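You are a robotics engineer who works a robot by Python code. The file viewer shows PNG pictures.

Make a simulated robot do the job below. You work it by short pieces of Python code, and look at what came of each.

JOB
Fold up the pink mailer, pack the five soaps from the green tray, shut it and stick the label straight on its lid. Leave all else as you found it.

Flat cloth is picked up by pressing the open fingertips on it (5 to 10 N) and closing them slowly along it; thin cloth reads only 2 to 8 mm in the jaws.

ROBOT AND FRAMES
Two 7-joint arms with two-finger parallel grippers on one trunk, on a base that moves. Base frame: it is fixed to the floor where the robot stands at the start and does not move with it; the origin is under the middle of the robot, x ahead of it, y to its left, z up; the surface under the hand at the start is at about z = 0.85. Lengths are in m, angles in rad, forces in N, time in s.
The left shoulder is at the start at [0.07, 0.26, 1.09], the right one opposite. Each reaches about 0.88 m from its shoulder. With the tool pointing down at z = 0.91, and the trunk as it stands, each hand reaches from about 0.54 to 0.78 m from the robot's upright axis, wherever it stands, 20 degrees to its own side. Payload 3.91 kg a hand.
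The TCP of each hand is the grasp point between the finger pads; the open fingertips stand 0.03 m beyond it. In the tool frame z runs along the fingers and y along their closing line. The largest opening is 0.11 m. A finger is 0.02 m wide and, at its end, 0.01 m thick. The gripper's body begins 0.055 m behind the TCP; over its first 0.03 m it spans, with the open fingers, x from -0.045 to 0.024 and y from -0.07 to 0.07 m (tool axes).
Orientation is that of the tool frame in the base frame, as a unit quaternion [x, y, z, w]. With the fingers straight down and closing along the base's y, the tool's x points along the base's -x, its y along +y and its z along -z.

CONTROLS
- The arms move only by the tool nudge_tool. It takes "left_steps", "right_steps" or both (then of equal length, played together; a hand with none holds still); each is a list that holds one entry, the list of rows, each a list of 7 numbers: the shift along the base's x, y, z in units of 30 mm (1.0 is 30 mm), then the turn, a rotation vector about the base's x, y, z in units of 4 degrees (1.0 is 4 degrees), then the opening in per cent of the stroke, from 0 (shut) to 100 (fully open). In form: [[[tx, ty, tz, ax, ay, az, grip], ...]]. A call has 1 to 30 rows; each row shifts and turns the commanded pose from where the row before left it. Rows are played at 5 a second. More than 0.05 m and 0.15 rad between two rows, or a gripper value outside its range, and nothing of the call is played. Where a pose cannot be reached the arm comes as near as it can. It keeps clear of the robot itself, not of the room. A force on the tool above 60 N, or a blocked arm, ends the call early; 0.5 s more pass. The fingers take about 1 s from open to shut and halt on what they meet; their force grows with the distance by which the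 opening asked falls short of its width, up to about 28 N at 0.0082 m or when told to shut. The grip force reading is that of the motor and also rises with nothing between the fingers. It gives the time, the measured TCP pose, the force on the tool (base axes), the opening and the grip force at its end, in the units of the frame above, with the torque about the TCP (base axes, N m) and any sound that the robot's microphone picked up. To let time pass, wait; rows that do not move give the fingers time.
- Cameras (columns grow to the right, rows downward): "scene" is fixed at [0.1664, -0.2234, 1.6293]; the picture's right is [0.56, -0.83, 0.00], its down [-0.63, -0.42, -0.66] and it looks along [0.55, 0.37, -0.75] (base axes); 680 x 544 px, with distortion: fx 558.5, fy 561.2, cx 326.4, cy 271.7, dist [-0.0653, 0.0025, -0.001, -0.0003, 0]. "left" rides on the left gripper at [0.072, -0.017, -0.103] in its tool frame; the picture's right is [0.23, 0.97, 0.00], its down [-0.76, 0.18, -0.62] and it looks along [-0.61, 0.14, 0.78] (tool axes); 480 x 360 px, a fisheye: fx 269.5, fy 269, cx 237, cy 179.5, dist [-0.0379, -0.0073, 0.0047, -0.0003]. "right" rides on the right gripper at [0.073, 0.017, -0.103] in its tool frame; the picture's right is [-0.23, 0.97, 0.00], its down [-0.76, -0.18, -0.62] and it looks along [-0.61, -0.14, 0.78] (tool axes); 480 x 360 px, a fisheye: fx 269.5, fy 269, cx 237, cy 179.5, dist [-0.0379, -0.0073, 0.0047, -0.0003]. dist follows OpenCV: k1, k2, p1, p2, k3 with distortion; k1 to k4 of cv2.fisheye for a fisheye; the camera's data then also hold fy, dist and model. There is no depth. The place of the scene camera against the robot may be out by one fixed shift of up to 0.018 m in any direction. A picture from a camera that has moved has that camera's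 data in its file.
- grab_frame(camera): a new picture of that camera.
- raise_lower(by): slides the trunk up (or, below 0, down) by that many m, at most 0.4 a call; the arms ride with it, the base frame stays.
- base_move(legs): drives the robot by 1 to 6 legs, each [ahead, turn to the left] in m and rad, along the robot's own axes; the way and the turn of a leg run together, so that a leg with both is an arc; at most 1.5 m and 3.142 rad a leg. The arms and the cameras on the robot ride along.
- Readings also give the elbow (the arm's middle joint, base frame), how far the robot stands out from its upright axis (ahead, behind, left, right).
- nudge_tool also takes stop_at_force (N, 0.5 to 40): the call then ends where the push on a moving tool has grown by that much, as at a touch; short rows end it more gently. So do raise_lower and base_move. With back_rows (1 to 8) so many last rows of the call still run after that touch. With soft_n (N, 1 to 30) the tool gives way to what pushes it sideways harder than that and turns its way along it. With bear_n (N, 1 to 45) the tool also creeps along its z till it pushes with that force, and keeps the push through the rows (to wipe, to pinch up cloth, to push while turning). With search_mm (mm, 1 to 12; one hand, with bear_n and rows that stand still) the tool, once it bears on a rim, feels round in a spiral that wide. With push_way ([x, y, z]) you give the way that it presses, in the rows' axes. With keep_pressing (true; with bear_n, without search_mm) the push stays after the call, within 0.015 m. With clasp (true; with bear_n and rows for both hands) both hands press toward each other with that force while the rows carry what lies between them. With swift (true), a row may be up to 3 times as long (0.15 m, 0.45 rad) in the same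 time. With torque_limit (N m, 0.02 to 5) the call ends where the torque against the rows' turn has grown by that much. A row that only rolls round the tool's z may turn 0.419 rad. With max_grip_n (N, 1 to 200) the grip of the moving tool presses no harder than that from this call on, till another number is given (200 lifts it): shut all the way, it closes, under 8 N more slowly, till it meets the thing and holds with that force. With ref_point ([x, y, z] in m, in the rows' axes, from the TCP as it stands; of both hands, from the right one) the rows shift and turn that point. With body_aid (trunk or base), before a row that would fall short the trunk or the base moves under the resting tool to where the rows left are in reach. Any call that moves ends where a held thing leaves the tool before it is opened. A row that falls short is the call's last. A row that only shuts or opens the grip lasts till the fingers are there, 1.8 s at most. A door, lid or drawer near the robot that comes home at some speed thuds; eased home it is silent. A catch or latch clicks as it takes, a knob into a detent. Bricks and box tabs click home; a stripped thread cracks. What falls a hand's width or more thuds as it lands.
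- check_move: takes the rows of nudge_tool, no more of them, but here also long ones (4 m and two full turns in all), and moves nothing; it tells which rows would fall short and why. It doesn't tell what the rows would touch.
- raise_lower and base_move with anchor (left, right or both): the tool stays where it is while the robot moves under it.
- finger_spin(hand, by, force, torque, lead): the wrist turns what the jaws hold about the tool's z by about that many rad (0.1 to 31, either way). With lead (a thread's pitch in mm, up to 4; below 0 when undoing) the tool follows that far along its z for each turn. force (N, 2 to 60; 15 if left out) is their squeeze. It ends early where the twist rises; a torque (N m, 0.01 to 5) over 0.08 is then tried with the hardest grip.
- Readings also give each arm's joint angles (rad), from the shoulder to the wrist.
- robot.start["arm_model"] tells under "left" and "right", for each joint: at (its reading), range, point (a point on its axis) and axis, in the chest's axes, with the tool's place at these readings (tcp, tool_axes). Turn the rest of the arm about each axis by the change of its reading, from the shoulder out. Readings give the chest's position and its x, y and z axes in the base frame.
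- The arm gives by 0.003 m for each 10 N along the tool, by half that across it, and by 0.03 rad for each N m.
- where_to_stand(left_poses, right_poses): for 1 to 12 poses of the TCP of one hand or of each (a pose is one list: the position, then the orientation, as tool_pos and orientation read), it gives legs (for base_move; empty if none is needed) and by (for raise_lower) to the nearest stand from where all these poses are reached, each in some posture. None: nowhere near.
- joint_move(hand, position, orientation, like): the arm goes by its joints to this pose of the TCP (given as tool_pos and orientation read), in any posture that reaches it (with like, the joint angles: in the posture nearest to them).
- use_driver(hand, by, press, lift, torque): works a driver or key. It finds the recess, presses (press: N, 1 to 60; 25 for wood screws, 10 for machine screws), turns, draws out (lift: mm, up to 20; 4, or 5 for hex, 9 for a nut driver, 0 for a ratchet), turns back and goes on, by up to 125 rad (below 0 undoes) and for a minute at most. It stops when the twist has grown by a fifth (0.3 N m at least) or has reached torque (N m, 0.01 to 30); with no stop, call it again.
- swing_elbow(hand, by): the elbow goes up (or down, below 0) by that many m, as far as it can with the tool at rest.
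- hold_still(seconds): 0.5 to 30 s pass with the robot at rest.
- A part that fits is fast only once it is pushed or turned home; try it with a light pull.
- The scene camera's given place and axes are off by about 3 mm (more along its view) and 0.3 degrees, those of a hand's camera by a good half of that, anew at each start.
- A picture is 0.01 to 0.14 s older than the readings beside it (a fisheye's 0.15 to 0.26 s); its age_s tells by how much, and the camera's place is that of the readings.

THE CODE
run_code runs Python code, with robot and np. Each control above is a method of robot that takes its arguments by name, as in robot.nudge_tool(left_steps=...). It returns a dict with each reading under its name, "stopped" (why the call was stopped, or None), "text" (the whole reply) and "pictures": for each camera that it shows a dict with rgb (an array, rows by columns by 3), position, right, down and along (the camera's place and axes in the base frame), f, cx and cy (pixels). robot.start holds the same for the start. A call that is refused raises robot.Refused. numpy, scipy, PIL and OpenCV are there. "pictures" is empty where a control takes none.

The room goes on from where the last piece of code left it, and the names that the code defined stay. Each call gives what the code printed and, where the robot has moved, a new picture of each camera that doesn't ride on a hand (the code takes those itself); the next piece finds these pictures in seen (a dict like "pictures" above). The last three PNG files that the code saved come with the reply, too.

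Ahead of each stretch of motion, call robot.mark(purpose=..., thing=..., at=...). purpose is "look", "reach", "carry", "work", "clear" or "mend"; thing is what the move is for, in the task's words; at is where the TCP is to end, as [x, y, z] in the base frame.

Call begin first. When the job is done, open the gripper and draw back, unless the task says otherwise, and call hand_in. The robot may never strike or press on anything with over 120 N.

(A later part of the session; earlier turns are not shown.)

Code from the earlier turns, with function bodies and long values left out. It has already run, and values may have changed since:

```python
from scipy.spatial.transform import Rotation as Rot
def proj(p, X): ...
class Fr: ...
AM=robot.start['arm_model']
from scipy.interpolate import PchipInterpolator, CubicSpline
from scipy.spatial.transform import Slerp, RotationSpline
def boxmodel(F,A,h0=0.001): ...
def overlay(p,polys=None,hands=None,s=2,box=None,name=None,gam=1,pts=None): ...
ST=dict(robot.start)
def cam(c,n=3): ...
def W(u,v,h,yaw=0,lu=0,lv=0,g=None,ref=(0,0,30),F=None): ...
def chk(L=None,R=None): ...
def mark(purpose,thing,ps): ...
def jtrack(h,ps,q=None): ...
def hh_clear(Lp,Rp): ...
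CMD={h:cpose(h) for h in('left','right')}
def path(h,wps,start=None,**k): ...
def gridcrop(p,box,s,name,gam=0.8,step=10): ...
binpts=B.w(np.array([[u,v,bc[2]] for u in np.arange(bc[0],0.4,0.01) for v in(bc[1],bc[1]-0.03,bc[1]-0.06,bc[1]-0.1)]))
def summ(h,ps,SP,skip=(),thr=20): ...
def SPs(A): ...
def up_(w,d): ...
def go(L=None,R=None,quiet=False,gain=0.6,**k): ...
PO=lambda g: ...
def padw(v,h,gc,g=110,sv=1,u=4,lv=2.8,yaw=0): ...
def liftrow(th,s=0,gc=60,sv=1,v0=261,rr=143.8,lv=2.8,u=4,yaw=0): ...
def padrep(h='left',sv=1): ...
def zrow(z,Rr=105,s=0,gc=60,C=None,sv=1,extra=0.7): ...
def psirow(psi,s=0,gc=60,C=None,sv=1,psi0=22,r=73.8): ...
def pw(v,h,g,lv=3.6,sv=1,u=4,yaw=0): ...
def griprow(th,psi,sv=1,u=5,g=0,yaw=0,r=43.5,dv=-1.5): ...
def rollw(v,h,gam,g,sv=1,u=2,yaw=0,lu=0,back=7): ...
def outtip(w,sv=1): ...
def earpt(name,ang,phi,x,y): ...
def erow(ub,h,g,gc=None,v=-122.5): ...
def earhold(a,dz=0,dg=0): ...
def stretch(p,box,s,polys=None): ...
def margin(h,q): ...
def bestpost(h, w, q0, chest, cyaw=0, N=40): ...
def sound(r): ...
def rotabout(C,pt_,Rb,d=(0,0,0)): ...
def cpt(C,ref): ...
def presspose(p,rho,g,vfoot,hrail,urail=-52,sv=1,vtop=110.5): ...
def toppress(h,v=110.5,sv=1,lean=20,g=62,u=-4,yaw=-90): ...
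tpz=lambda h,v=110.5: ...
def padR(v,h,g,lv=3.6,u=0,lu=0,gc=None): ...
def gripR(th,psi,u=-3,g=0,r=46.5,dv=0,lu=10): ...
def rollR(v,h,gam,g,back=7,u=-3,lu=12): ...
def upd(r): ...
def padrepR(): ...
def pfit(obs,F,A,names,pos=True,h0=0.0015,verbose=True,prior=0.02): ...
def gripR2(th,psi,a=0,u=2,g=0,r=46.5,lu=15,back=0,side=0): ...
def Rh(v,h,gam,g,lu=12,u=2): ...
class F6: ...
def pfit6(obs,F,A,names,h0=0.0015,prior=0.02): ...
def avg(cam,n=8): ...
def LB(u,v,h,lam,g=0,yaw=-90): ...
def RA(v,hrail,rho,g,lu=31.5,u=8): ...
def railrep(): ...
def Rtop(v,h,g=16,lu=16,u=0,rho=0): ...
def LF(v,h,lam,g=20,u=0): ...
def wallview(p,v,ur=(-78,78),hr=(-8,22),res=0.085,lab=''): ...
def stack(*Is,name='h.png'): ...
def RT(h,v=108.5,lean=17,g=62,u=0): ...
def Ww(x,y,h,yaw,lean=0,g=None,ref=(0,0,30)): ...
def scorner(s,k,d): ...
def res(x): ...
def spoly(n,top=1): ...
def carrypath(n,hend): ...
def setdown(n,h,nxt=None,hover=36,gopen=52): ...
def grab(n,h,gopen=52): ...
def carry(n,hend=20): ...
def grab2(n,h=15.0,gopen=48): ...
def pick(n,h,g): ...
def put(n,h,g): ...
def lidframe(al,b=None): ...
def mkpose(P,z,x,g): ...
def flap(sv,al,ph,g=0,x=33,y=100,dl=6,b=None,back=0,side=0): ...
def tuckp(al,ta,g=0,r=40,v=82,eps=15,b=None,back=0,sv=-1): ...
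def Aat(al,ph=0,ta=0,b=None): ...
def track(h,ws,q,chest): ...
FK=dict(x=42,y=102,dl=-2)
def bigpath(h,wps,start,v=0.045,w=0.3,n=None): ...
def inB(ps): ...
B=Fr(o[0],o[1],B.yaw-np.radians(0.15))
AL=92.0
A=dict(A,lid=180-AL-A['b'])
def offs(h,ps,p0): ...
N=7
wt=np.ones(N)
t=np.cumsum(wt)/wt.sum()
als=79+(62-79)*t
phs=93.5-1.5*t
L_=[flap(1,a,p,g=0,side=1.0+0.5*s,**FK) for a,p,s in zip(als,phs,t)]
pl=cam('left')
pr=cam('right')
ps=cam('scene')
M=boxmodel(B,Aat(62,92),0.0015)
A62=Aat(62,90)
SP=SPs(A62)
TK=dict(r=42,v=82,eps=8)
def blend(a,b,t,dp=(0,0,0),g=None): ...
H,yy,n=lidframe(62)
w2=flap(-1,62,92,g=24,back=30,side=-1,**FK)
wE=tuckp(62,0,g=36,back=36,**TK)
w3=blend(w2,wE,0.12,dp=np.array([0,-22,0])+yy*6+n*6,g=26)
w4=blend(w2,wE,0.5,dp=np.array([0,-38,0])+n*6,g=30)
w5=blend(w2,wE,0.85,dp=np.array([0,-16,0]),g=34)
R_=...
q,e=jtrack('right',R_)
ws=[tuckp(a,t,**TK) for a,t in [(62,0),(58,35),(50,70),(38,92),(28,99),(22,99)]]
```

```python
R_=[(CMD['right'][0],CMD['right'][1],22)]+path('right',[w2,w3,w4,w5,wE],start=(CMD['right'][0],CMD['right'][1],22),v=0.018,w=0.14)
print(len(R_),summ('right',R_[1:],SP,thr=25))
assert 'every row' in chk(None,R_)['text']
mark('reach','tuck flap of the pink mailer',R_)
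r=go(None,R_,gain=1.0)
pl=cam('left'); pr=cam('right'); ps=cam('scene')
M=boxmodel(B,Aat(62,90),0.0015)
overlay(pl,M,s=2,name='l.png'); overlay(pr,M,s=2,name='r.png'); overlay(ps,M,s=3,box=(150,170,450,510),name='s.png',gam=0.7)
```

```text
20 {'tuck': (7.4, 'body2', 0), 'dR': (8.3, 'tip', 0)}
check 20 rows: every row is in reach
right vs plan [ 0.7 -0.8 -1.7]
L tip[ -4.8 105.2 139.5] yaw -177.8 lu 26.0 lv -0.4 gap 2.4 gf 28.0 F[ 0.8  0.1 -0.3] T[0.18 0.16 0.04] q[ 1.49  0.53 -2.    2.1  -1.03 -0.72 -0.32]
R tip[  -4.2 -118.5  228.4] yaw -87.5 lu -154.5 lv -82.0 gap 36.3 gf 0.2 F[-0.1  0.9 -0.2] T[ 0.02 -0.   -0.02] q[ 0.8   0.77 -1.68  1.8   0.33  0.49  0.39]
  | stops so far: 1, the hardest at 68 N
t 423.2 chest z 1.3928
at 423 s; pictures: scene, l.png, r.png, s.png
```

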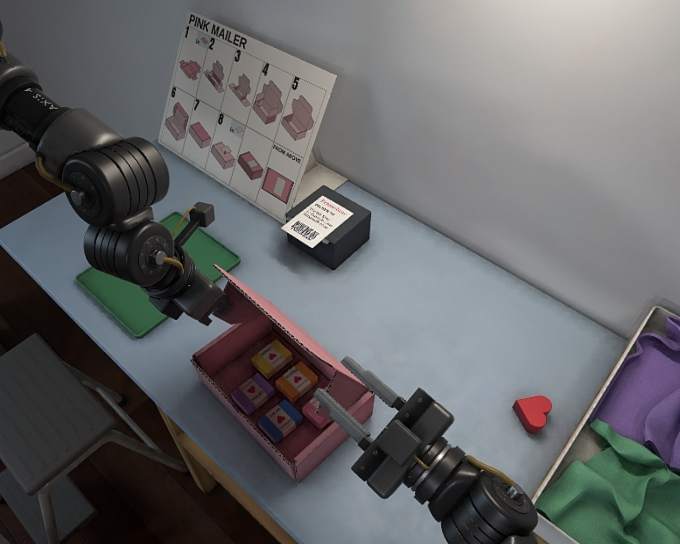

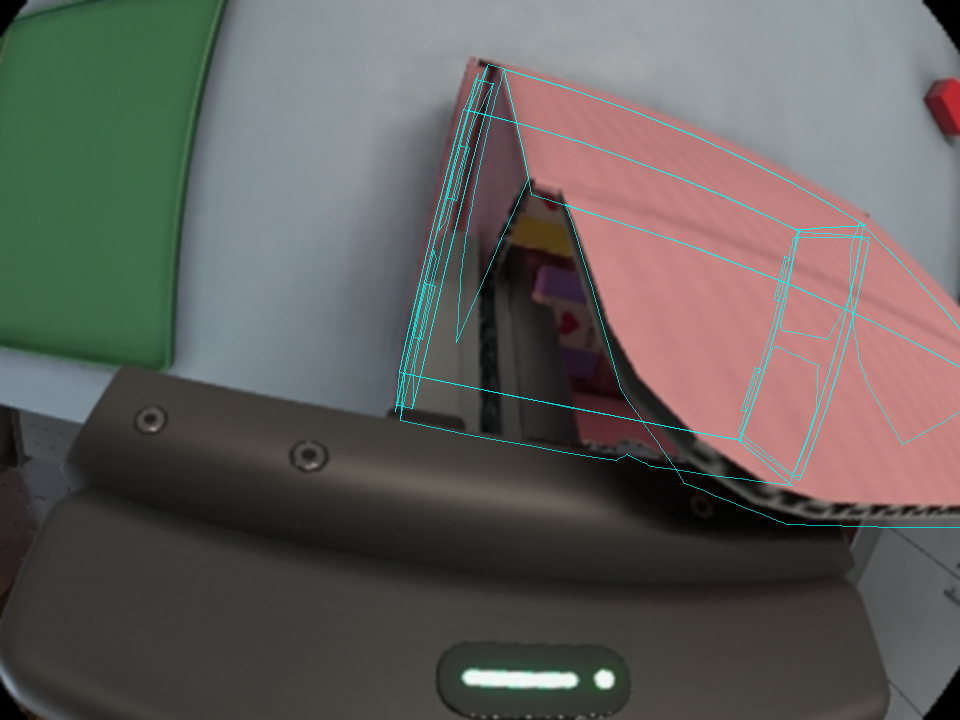

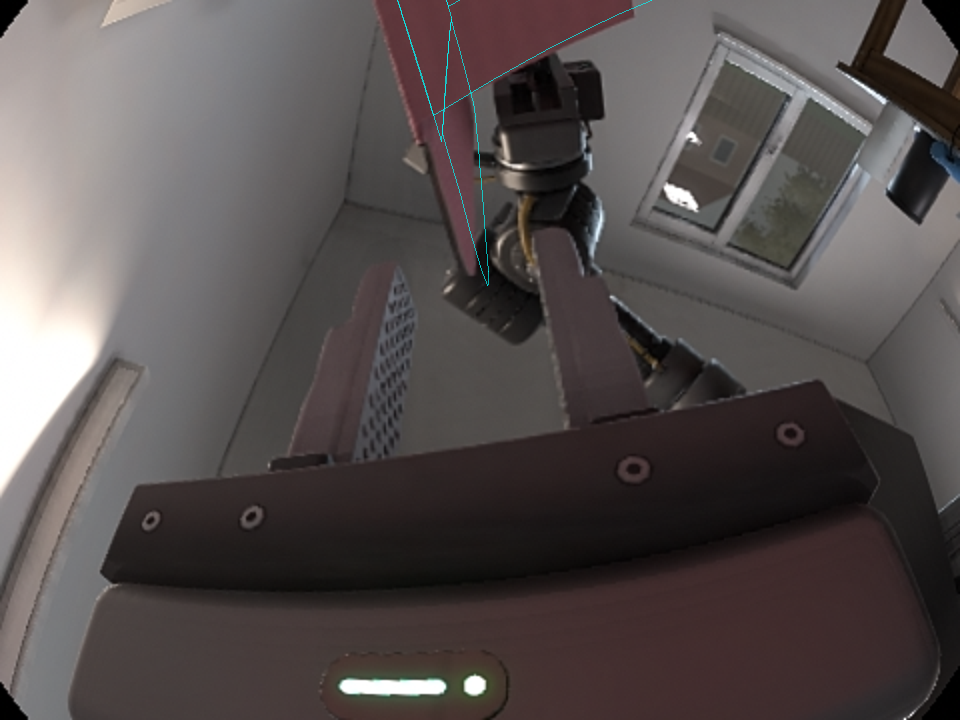

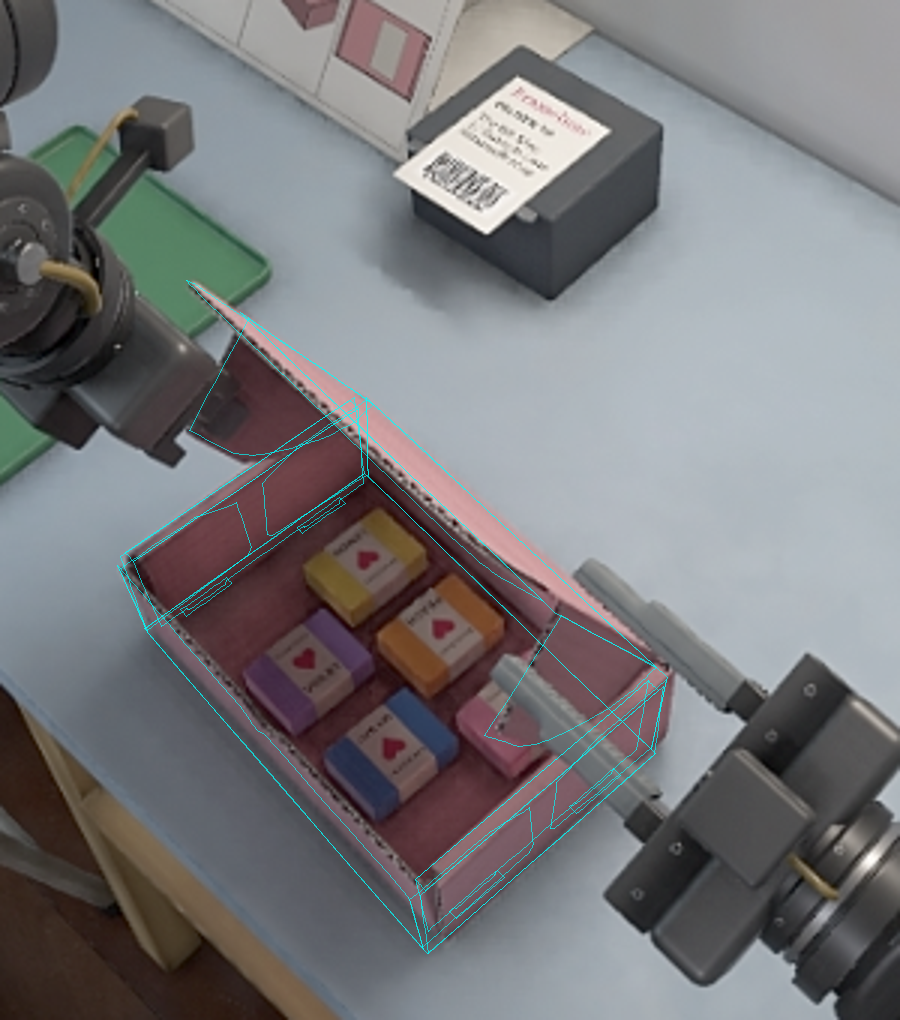

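```python
gridcrop(ps,(180,330,330,500),6,'g1.png',0.7); gridcrop(pr,(170,0,340,160),5,'g2.png',0.7); gridcrop(pl,(200,10,460,130),4,'g3.png',0.9)
```

```text
at 423 s; pictures: g1.png, g2.png, g3.png
```

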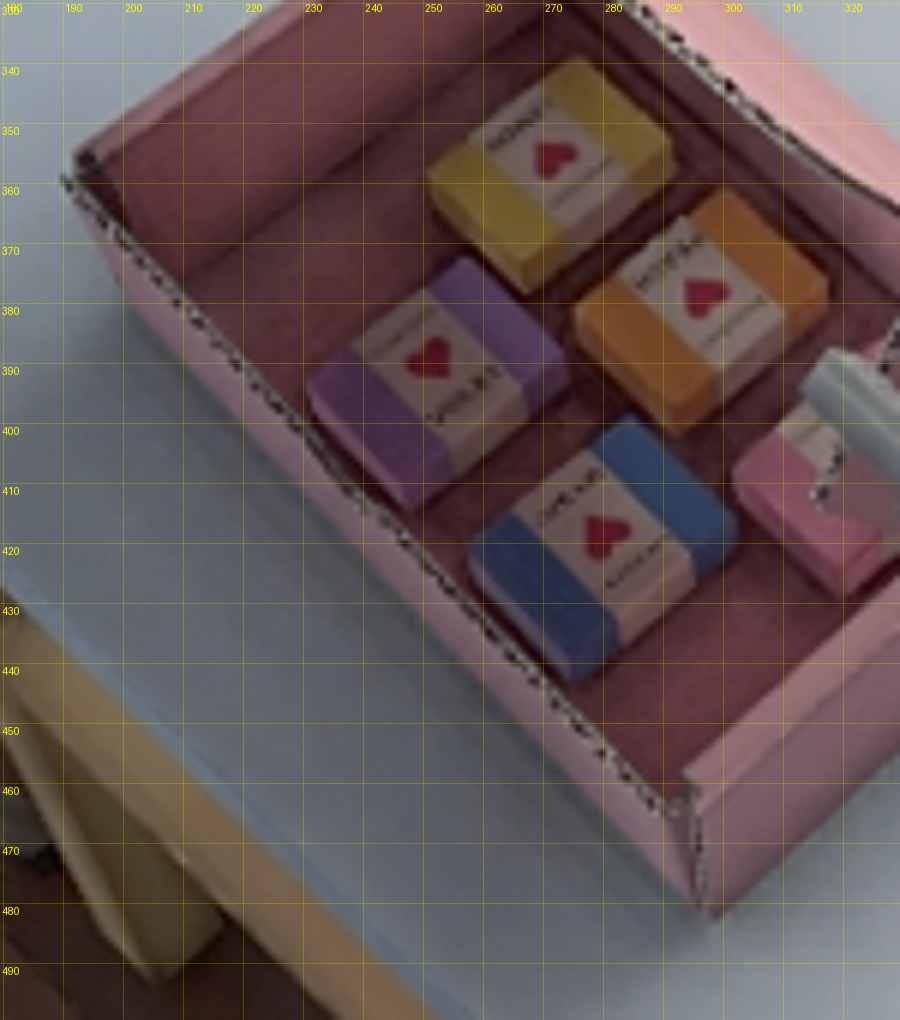

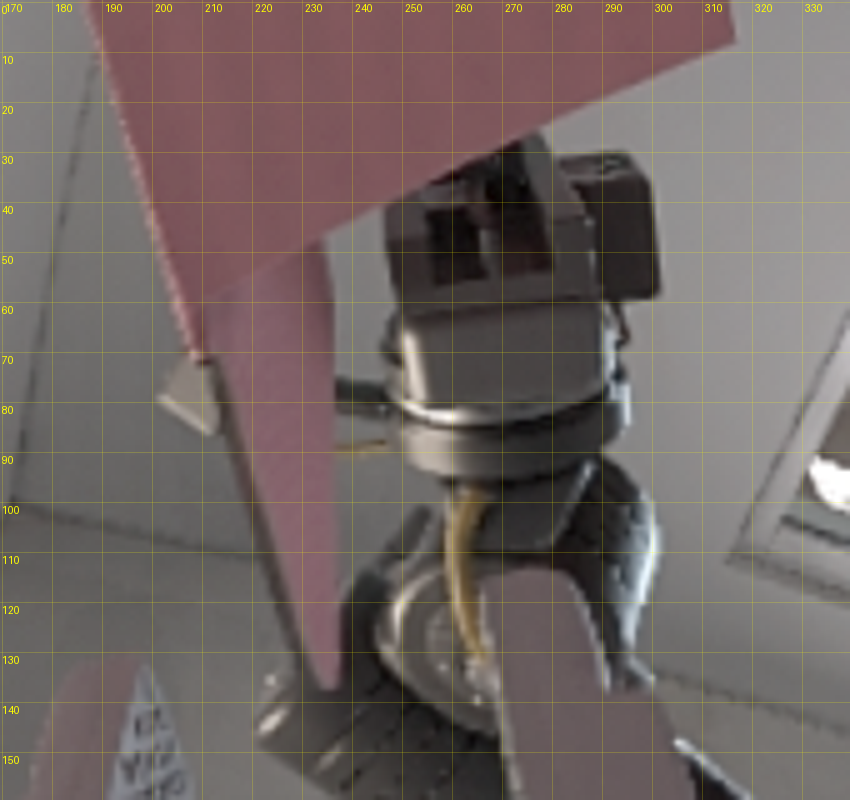

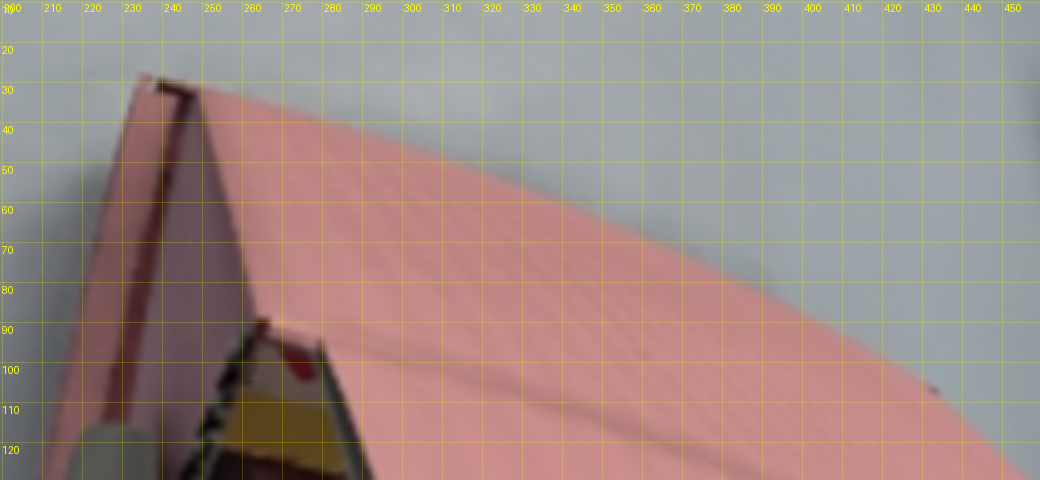

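```python
obs=[(ps,('f',6),(190.3,359.5)),(ps,('f',1),(291,465.5)),(ps,('sR',0),(298,482)),(ps,('aR',0),(298,463)),
     (pr,('dR',6),(316.5,7.5)),(pr,('dR',7),(208.5,59.5)),(pr,('lid',1),(208.5,71)),(pr,('tuck',1),(228,130)),
     (pl,('lid',3),(249,32.5)),(pl,('lid',2),(264.5,91)),(pl,('lid',0),(433,107.5)),(ps,('dR',6),(316.5,412.5))]
M=boxmodel(B,Aat(62,90),0.0015)
for p,k,uv in obs: print(k,(np.array(B.l(M[k[0]][k[1]]))*1000).round(0),proj(p,M[k[0]][k[1]]).round(1),uv)
```

```text
('f', 6) [ -75. -113.    1.] [290.6 485.9] (190.3, 359.5)
('f', 1) [-79. 113.  70.] [188.7 358.1] (291, 465.5)
('sR', 0) [ -75. -116.    1.] [292.2 487.3] (298, 482)
('aR', 0) [ -72. -117.   72.] [291.4 466.4] (298, 463)
('dR', 6) [ -27. -106.  143.] [325.   -0.5] (316.5, 7.5)
('dR', 7) [  16. -106.  190.] [216.2  57.2] (208.5, 59.5)
('lid', 1) [  12. -106.  197.] [220.2  70.5] (208.5, 71)
('tuck', 1) [ -10. -100.  240.] [239.9 132.9] (228, 130)
('lid', 3) [ 80. 107.  69.] [251.5  34. ] (249, 32.5)
('lid', 2) [ 12. 107. 197.] [265.4  96.8] (264.5, 91)
('lid', 0) [  80. -106.   69.] [428.9 110.3] (433, 107.5)
('dR', 6) [ -27. -106.  143.] [311.1 414.7] (316.5, 412.5)
at 423 s; pictures: none, as the robot has not moved
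```

```python
obs[0]=(ps,('f',1),(190.3,359.5)); obs[1]=(ps,('f',5),(291,465.5))
F2,A2=pfit(obs,B,Aat(62,90),['lid','b','dR','tuck','f'],prior=0.1)
F6_,A6,x6=pfit6(obs,B,Aat(62,90),['lid','b','dR','tuck','f'],prior=0.1)
M=boxmodel(F2,A2,0.0015)
print([(k,(np.array(B.l(M[k[0]][k[1]]))*1000).round(1).tolist()) for k in [('lid',0),('lid',1),('lid',2),('lid',3),('tuck',1)]])
M6=boxmodel(F6_,A6,0.0015)
print([(k,(np.array(B.l(M6[k[0]][k[1]]))*1000).round(1).tolist()) for k in [('lid',0),('lid',1),('lid',2),('lid',3),('tuck',1)]])
overlay(pr,M,s=2,name='r.png'); overlay(ps,M,s=3,box=(150,170,450,510),name='s.png',gam=0.7); overlay(ps,M6,s=3,box=(150,170,450,510),name='s6.png',gam=0.7)
```

```text
off [7.6 0.9 0. ] dyaw 1.12 {'lid': np.float64(24.7), 'b': np.float64(91.7), 'dR': np.float64(85.9), 'tuck': np.float64(-0.1), 'f': np.float64(84.6)} res [[0.1, -1.9], [-0.8, 0.1], [-0.1, 0.9], [-0.5, -1.3], [0.5, -4.8], [-3.8, -1.8], [-0.0, -0.1], [0.2, 3.5], [-0.6, 2.6], [0.5, -0.1], [-4.9, 0.2], [-0.5, 0.9]]
u,v,yaw,h,roll,pitch [ 7.8  0.   1.   0.9 -0.3 -0.3] {'lid': 26.3, 'b': 90.5, 'dR': 85.2, 'tuck': -1.0, 'f': 84.5} res [[0.2, -1.7], [-0.9, 0.1], [0.2, 0.9], [-0.6, -1.3], [-0.0, -3.7], [-3.5, 0.1], [0.4, 1.6], [0.2, 4.4], [0.6, 1.1], [-0.4, -0.0], [-3.4, -0.5], [-0.1, 0.9]]
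[(('lid', 0), [82.6, -104.2, 69.5]), (('lid', 1), [18.2, -105.4, 199.4]), (('lid', 2), [14.0, 107.5, 199.4]), (('lid', 3), [78.5, 108.8, 69.5]), (('tuck', 1), [-3.2, -99.4, 242.4])]
[(('lid', 0), [83.7, -104.7, 71.4]), (('lid', 1), [17.7, -105.2, 200.5]), (('lid', 2), [13.9, 107.8, 199.2]), (('lid', 3), [79.9, 108.2, 70.1]), (('tuck', 1), [-3.5, -98.8, 243.5])]
at 423 s; pictures: r.png, s.png, s6.png
```

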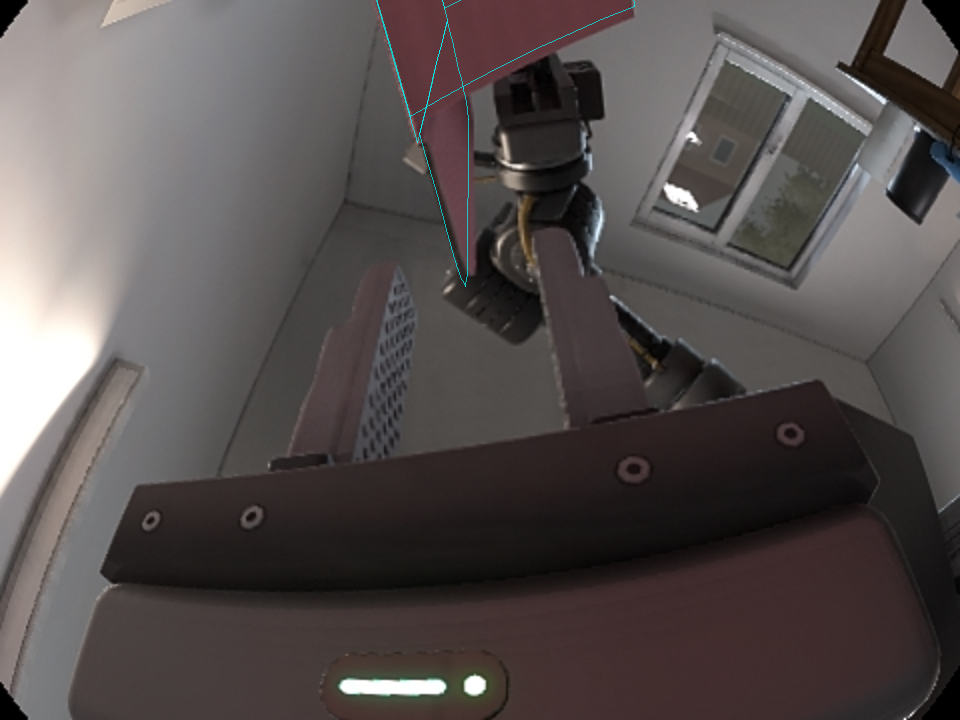

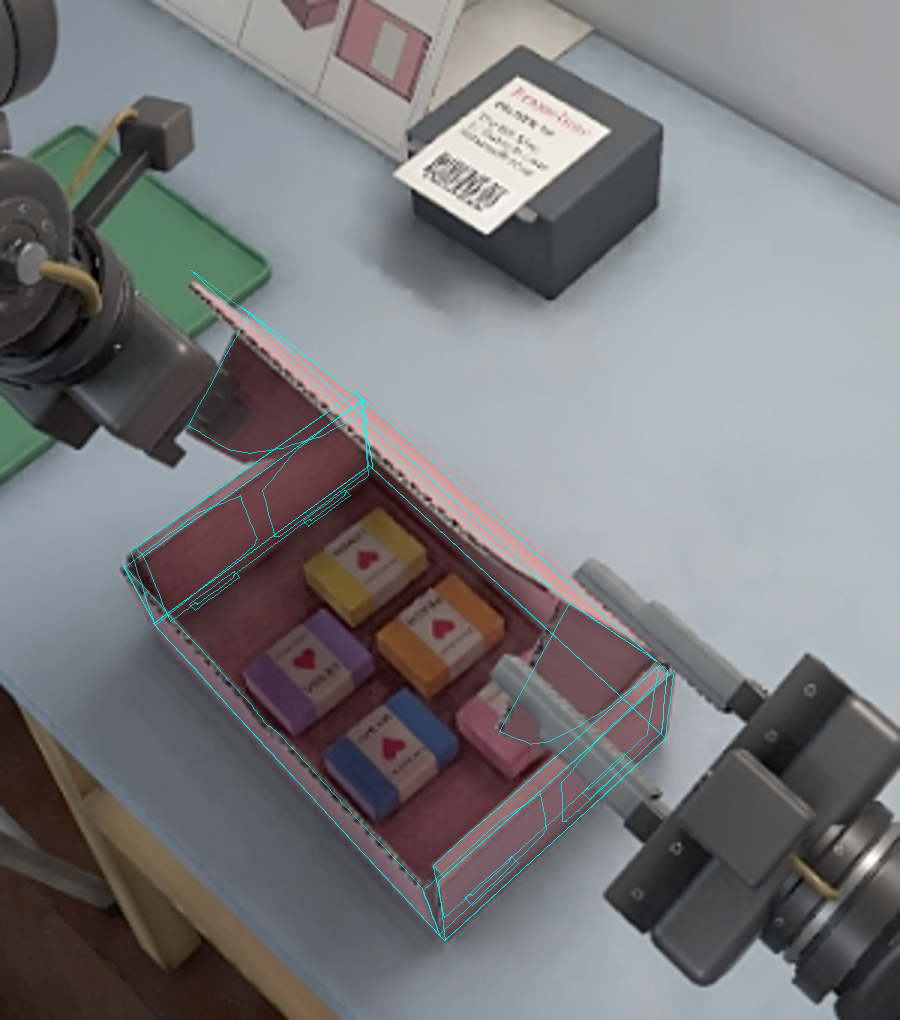

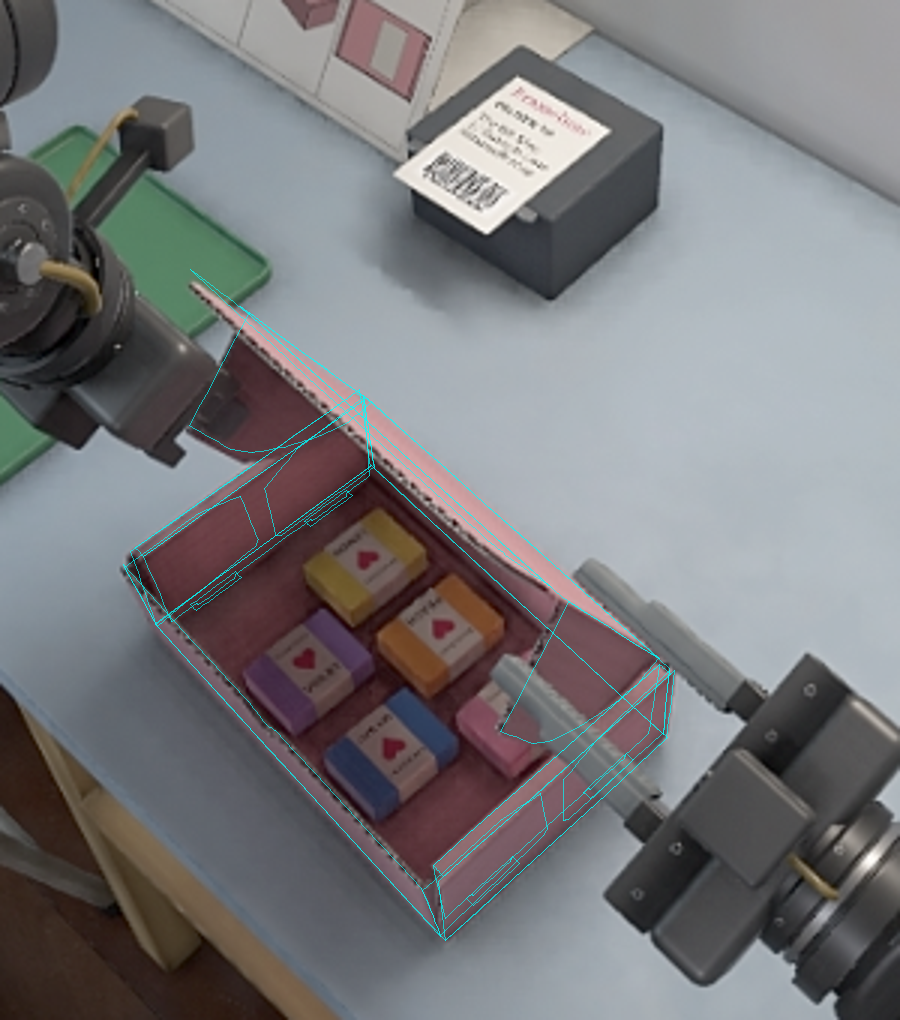

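```python
o=B.w(np.array([0.0045,0.0012,0])); B=Fr(o[0],o[1],B.yaw+np.radians(1.1)); A['b']=89.0; AL=63.0
A=Aat(AL,88)
R_=path('right',[tuckp(AL,0,g=32,back=18,**TK),tuckp(AL,0,g=22,**TK)],n=6)
e=np.array([0.7,-0.8,-1.7])  # standing error of this arm here (mm)
R_=[(p-B.R@e/1000*min(1,(i+1)/4),Q,g) for i,(p,Q,g) in enumerate(R_)]
R_.append((R_[-1][0],R_[-1][1],0))
SP=SPs(A); print(summ('right',R_[:-1],SP,thr=25)); inB(R_)
assert 'every row' in chk(None,R_)['text']
mark('reach','tuck flap of the pink mailer',R_)
r=go(None,R_,gain=0)
pr=cam('right'); ps=cam('scene')
M=boxmodel(B,A,0.0015)
overlay(pr,M,s=2,name='r.png'); overlay(ps,M,s=3,box=(150,170,450,510),name='s.png',gam=0.7)
```

```text
{'tuck': (10.9, 'tip', 5)}
[ -10.3 -116.3  229.8] [-0.04  0.99  0.13] [ 0.47  0.13 -0.88] 35.4
[  -8.8 -109.4  232.4] [-0.05  0.99  0.12] [ 0.46  0.13 -0.88] 34.0
[  -8.1 -100.6  234.9] [-0.06  0.99  0.12] [ 0.45  0.14 -0.88] 32.3
[ -8.3 -91.6 236.8] [-0.06  0.99  0.12] [ 0.45  0.14 -0.88] 27.8
[ -8.9 -84.4 237.6] [-0.06  0.99  0.12] [ 0.45  0.14 -0.88] 23.8
[ -9.4 -81.2 237.8] [-0.06  0.99  0.12] [ 0.45  0.14 -0.88] 22.0
[ -9.4 -81.2 237.8] [-0.06  0.99  0.12] [ 0.45  0.14 -0.88] 0
check 7 rows: every row is in reach
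right vs plan [0.3 0.7 0.8]
L tip[ -7.4 104.1 139.4] yaw -178.8 lu 26.0 lv 0.1 gap 2.4 gf 27.8 F[-0.2  0.5  0.8] T[0.19 0.11 0.03] q[ 1.49  0.53 -2.    2.1  -1.03 -0.72 -0.32]
R tip[ -9.1 -80.5 238.8] yaw -89.3 lu -153.7 lv -81.8 gap 1.9 gf 27.9 F[0.9 0.6 0.9] T[ 0.04 -0.04 -0.09] q[ 0.82  0.68 -1.65  1.78  0.29  0.45  0.42]
  | stops so far: 1, the hardest at 68 N
t 425.5 chest z 1.3928
at 426 s; pictures: scene, r.png, s.png
```

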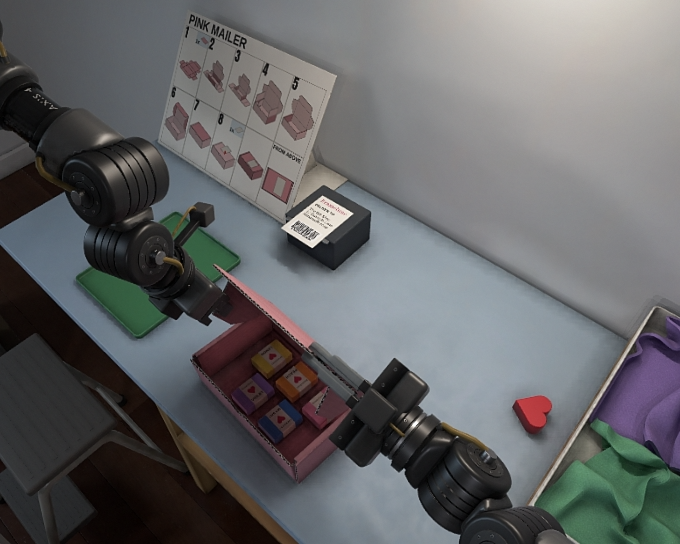

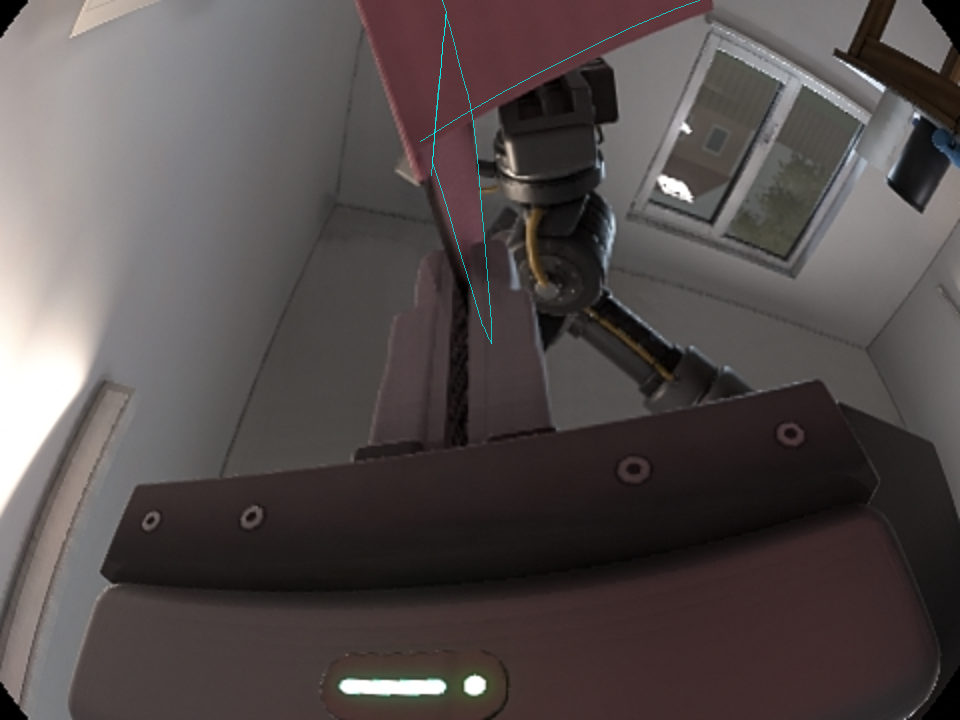

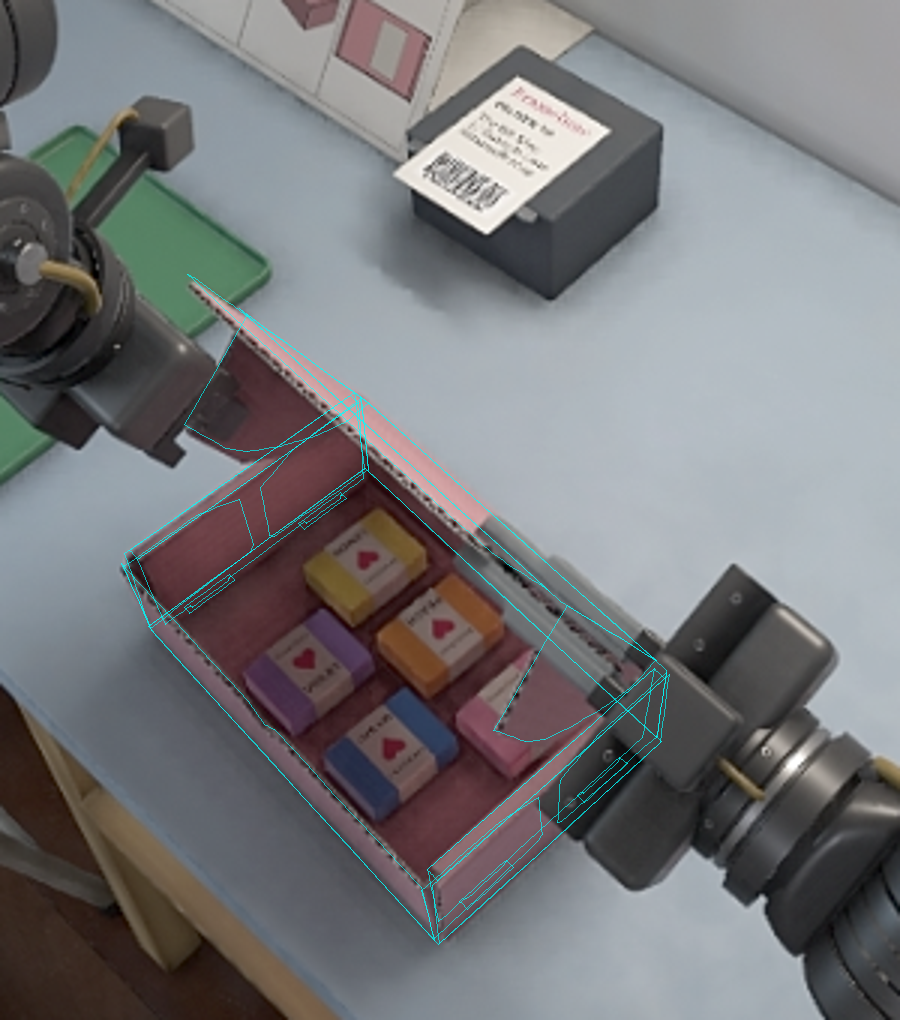

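```python
TK=dict(r=41,v=81,eps=8)
H,yy,n=lidframe(AL)
p0,Q0=CMD['left']; 
def shifted(p,Q,d,g,Qn=None):
    tip=p+Q[:,2]*0.03+B.R@np.array(d,float)/1000; Qn=Q if Qn is None else Qn
    return (tip-Qn[:,2]*0.03,Qn,g)
l2=shifted(p0,Q0,yy*30+np.array([0,2,0]),24)
l3=shifted(p0,Q0,yy*44+np.array([0,40,0]),24)
l4=W(-24,152,205,180,17,0,24)
l5=W(-22,148,222,180,10,0,24)
inB([l2,l3,l4,l5])
Lx=[(p0,Q0,22)]+path('left',[l2,l3,l4,l5],start=(p0,Q0,22),n=12)
d0=CMD['right'][0]-tuckp(AL,0,**TK)[0]; print('R offset',(d0@B.R*1000).round(1))
def rp(a,t,g=0,k=1.0,**kw):
    p,Q,g=tuckp(a,t,g=g,**dict(TK,**kw)); return (p+d0*k,Q,g)
t=np.array([0.07,0.22,0.42,0.62,0.82,1.0]); seq=[(AL,0)]*7+[(AL-4*s,34*s) for s in t]
R_=[rp(a,ta,k=1-0.3*ta/34) for a,ta in seq]; L_=Lx
for i,(a,ta) in enumerate(seq):
    SP=SPs(Aat(a,88,ta)); print(i,round(a),round(ta),summ('left',[L_[i]],SP,thr=15),summ('right',[R_[i]],SP,skip=('tuck',),thr=15))
c=chk(L_,R_)
```

```text
[-20.7 104.5 166.4] [ 0.44 -0.01 -0.9 ] [0.9  0.02 0.44] 24
[-27.1 142.5 178.9] [ 0.44 -0.01 -0.9 ] [0.9  0.02 0.44] 24
[-24. 152. 205.] [ 0.29 -0.   -0.96] [ 0.96 -0.    0.29] 24
[-22. 148. 222.] [ 0.17  0.   -0.98] [ 0.98 -0.    0.17] 24
R offset [-1.2 -0.2  2.6]
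0 63 0 {'tuck': (9.5, 'body2', 0), 'dL': (5.2, 'tip', 0)} {}
1 63 0 {'tuck': (10.1, 'body2', 0), 'dL': (4.8, 'tip', 0)} {}
2 63 0 {'dL': (5.4, 'tip', 0)} {}
3 63 0 {'dL': (10.5, 'tip', 0)} {}
4 63 0 {'dL': (10.5, 'tip', 0)} {}
5 63 0 {} {}
6 63 0 {} {}
7 63 2 {} {}
8 62 7 {} {}
9 61 14 {} {}
10 61 21 {} {}
11 60 28 {} {}
12 59 34 {} {}
check 13 rows: every row is in reach
at 426 s; pictures: scene
```

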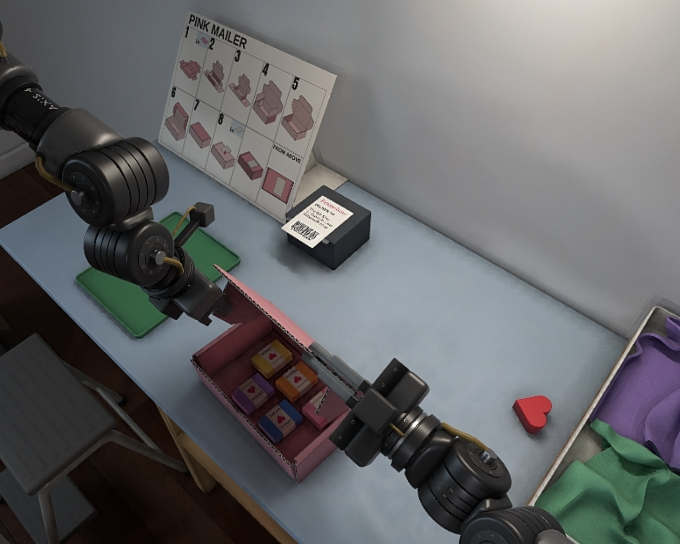

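```python
L_=[(p,Q,26) for p,Q,g in L_]
assert 'every row' in chk(L_,R_)['text']
mark('work','tuck flap of the pink mailer',R_)
r=go(L_,R_,gain=0)
pl=cam('left'); pr=cam('right'); ps=cam('scene')
M=boxmodel(B,Aat(59,88,34),0.0015)
overlay(pl,M,s=2,name='l.png'); overlay(pr,M,s=2,name='r.png'); overlay(ps,M,s=3,box=(150,170,450,510),name='s.png',gam=0.7)
```

```text
check 13 rows: every row is in reach
left vs plan [-2.3  0.9  0.1]
right vs plan [0.7 0.9 1.4]
L tip[-24.1 148.8 222.1] yaw -179.8 lu 10.3 lv 0.1 gap 26.1 gf 0.1 F[ 0.7 -0.2  0.6] T[-0.01 -0.03 -0.02] q[ 1.74  0.62 -1.95  2.09 -1.2  -0.18 -0.35]
R tip[-35.9 -80.2 214.5] yaw -89.2 lu -116.3 lv -81.7 gap 1.9 gf 28.3 F[-0.1  0.4  1.6] T[0.15 0.22 0.07] q[ 0.88  0.67 -1.79  1.78  0.31  0.44 -0.25]
  | stops so far: 1, the hardest at 68 N
t 429.0 chest z 1.3932
at 429 s; pictures: scene, l.png, r.png, s.png
```

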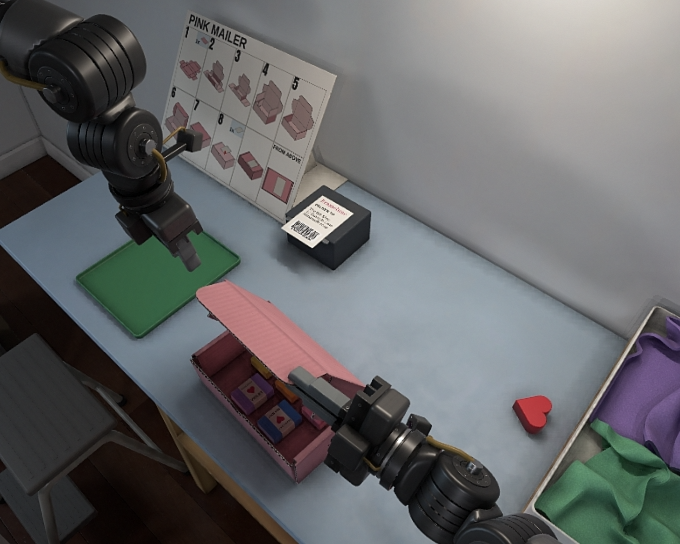

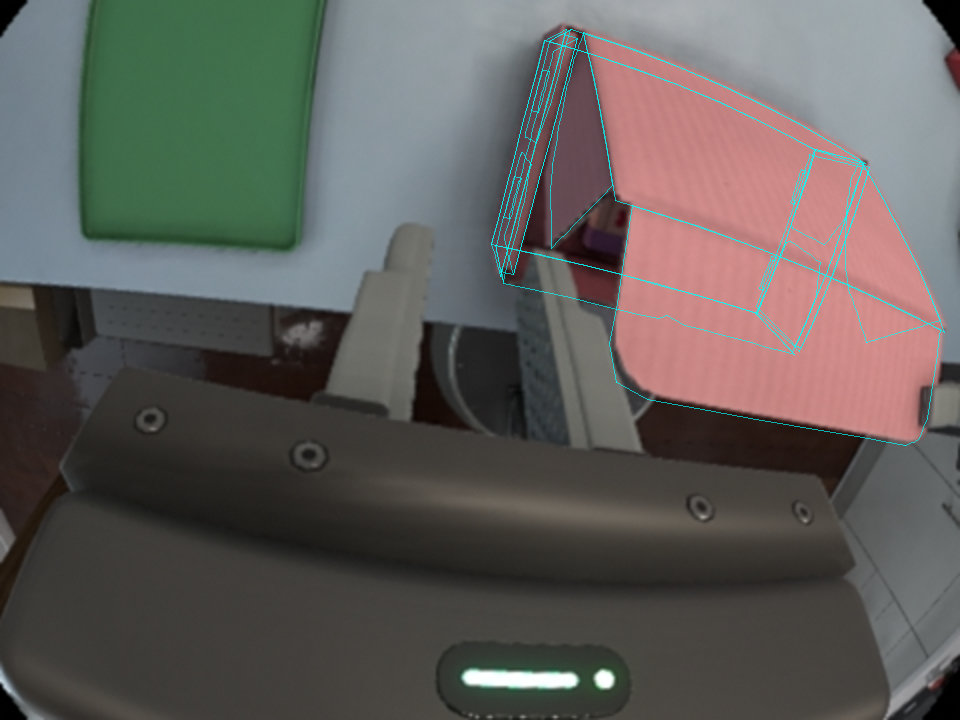

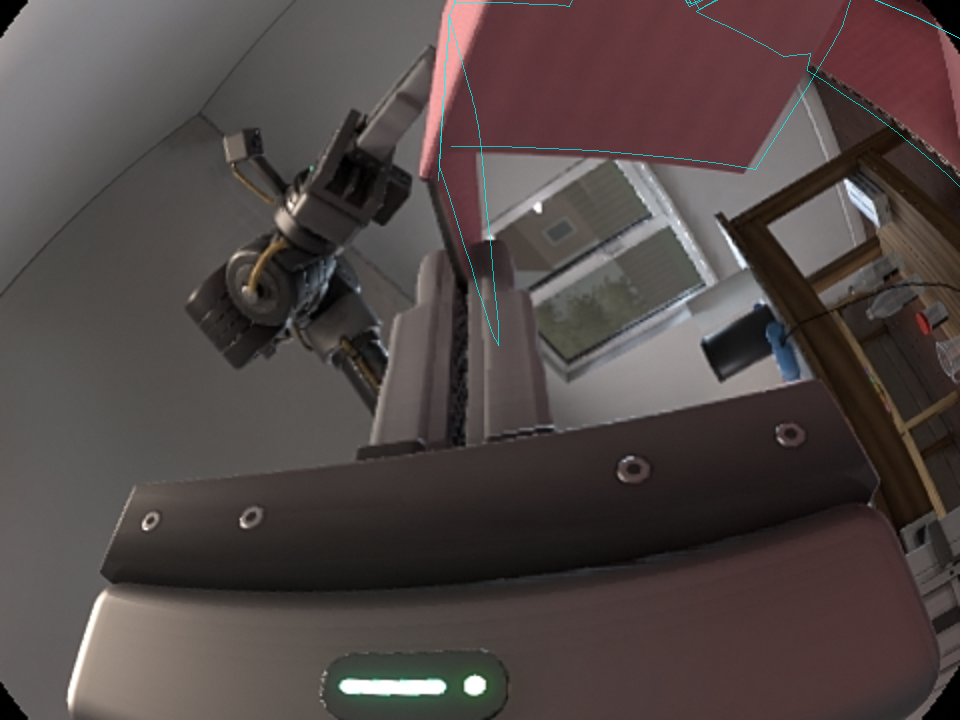

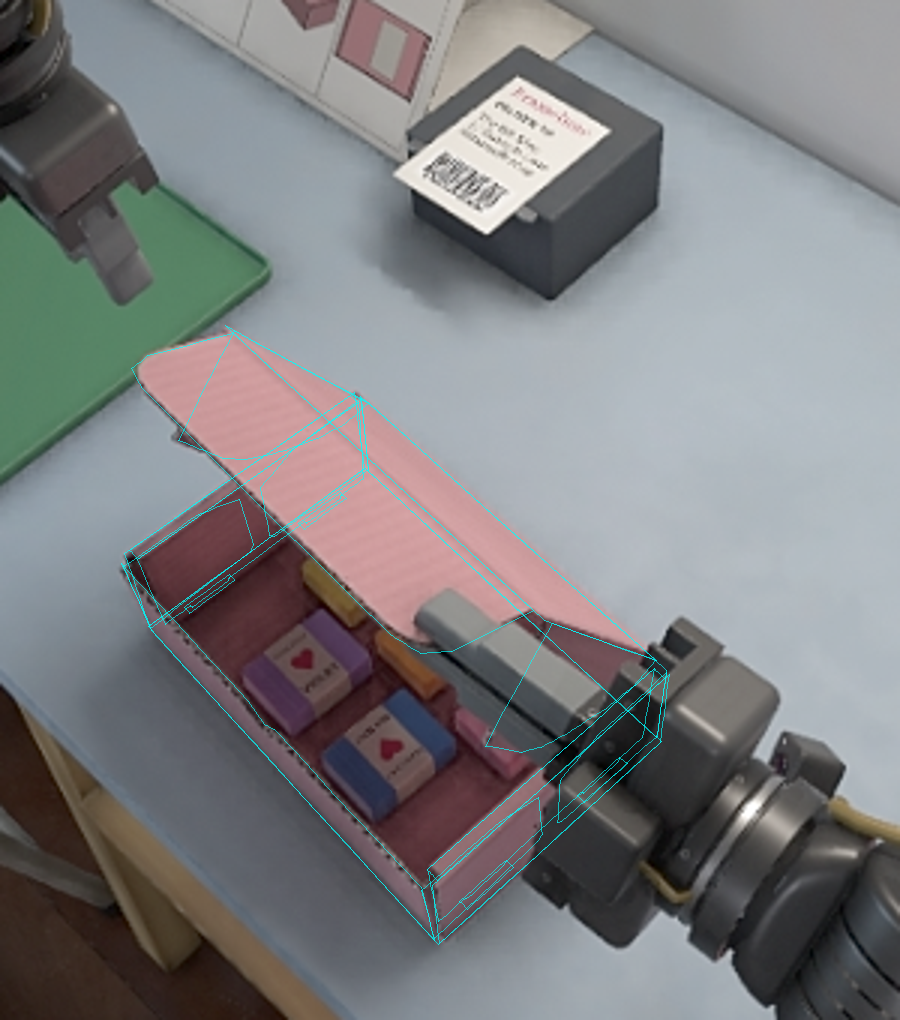

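```python
print([k for k in ST if 'elbow' in k], [ (np.array(B.l(np.array(ST[k])))*1000).round(0) for k in ST if 'elbow' in k])
print((np.array([B.l(x) for x in binpts])*1000).min(0),(np.array([B.l(x) for x in binpts])*1000).max(0))
```

```text
['left_elbow', 'right_elbow'] [array([-169.,  353.,  587.]), array([ -47., -570.,  337.])]
[  78.29868138 -462.34239703  115.35995045] [ 403.37483643 -344.6623921   115.35995045]
at 429 s; pictures: none, as the robot has not moved
```

```python
N=17; wt=np.ones(N); wt[0]=wt[-1]=0.4; wt[1]=wt[-2]=0.8; s=np.cumsum(wt)/wt.sum()
K=np.array([(59,34),(53,64),(43,90),(33,99)],float); rot=K[:,1]-K[:,0]; sk=(rot-rot[0])/(rot[-1]-rot[0])
al=PchipInterpolator(sk,K[:,0])(s); ta=rot[0]+s*(rot[-1]-rot[0])+al
R_=[rp(a,t,k=0.7*(1-x),r=40.5) for a,t,x in zip(al,ta,s)]
L_=path('left',[W(-22,95,210,180,7,0,26),W(-24,35,185,180,3,0,26),W(-25,15,163,180,0,0,26)],n=N)
for i in range(N):
    SP=SPs(Aat(al[i],89,ta[i])); print(i,round(al[i]),round(ta[i]),summ('left',[L_[i]],SP,thr=20),summ('right',[R_[i]],SP,skip=('tuck',),thr=15))
print(hh_clear(L_,R_))
assert 'every row' in chk(L_,R_)['text']
mark('work','tuck flap of the pink mailer',R_)
r=go(L_,R_,gain=0)
pl=cam('left'); pr=cam('right'); ps=cam('scene')
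M=boxmodel(B,Aat(33,89,99),0.0015)
overlay(pl,M,s=2,name='l.png'); overlay(pr,M,s=2,name='r.png'); overlay(ps,M,s=3,box=(150,170,450,510),name='s.png',gam=0.7)
```

```text
0 59 36 {} {}
1 58 40 {} {}
2 57 45 {'tuck': (19.1, 'tip', 0)} {}
3 56 50 {} {}
4 55 55 {} {}
5 54 60 {} {}
6 53 65 {} {}
7 52 69 {} {'dR': (14.6, 'fin', 0)}
8 50 74 {} {'dR': (12.2, 'fin', 0)}
9 49 78 {} {'dR': (9.7, 'fin', 0)}
10 47 82 {'lid': (19.2, 'tip', 0), 'tuck': (19.2, 'tip', 0)} {'dR': (7.4, 'fin', 0)}
11 45 86 {'lid': (18.0, 'tip', 0), 'tuck': (18.0, 'tip', 0)} {'dR': (5.2, 'fin', 0)}
12 43 90 {'lid': (16.8, 'tip', 0), 'tuck': (16.8, 'tip', 0)} {'dR': (3.3, 'fin', 0)}
13 40 93 {'lid': (15.8, 'tip', 0), 'tuck': (15.8, 'tip', 0)} {'dR': (1.5, 'fin', 0)}
14 37 96 {'lid': (15.6, 'tip', 0), 'tuck': (15.6, 'tip', 0)} {'dR': (0.0, 'fin', 0)}
15 34 98 {'lid': (16.7, 'tip', 0), 'tuck': (16.7, 'tip', 0)} {'dR': (-0.3, 'fin', 0)}
16 33 99 {'lid': (17.9, 'tip', 0), 'tuck': (17.9, 'tip', 0)} {'dR': (-0.3, 'fin', 0)}
(np.float64(86.3), 'tip', 'tip')
check 17 rows: every row is in reach
left vs plan [-1.8  1.8  0.3]
right vs plan [0.1 0.5 1.5]
L tip[-26.6  16.8 163.3] yaw -179.8 lu 0.3 lv -0.0 gap 26.1 gf 0.0 F[ 0.6 -0.4  0.3] T[-0.03  0.02  0.  ] q[ 1.61  0.22 -1.94  1.86 -1.22 -0.07 -0.17]
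R tip[-61.8 -80.4 113.3] yaw -91.4 lu -22.9 lv -82.1 gap 1.9 gf 28.3 F[-0.3  0.6  2.1] T[ 0.12  0.18 -0.01] q[ 0.92  0.57 -2.11  1.69  0.52  0.26 -1.85]
  | stops so far: 1, the hardest at 68 N
t 432.9 chest z 1.3924
at 433 s; pictures: scene, l.png, r.png, s.png
```

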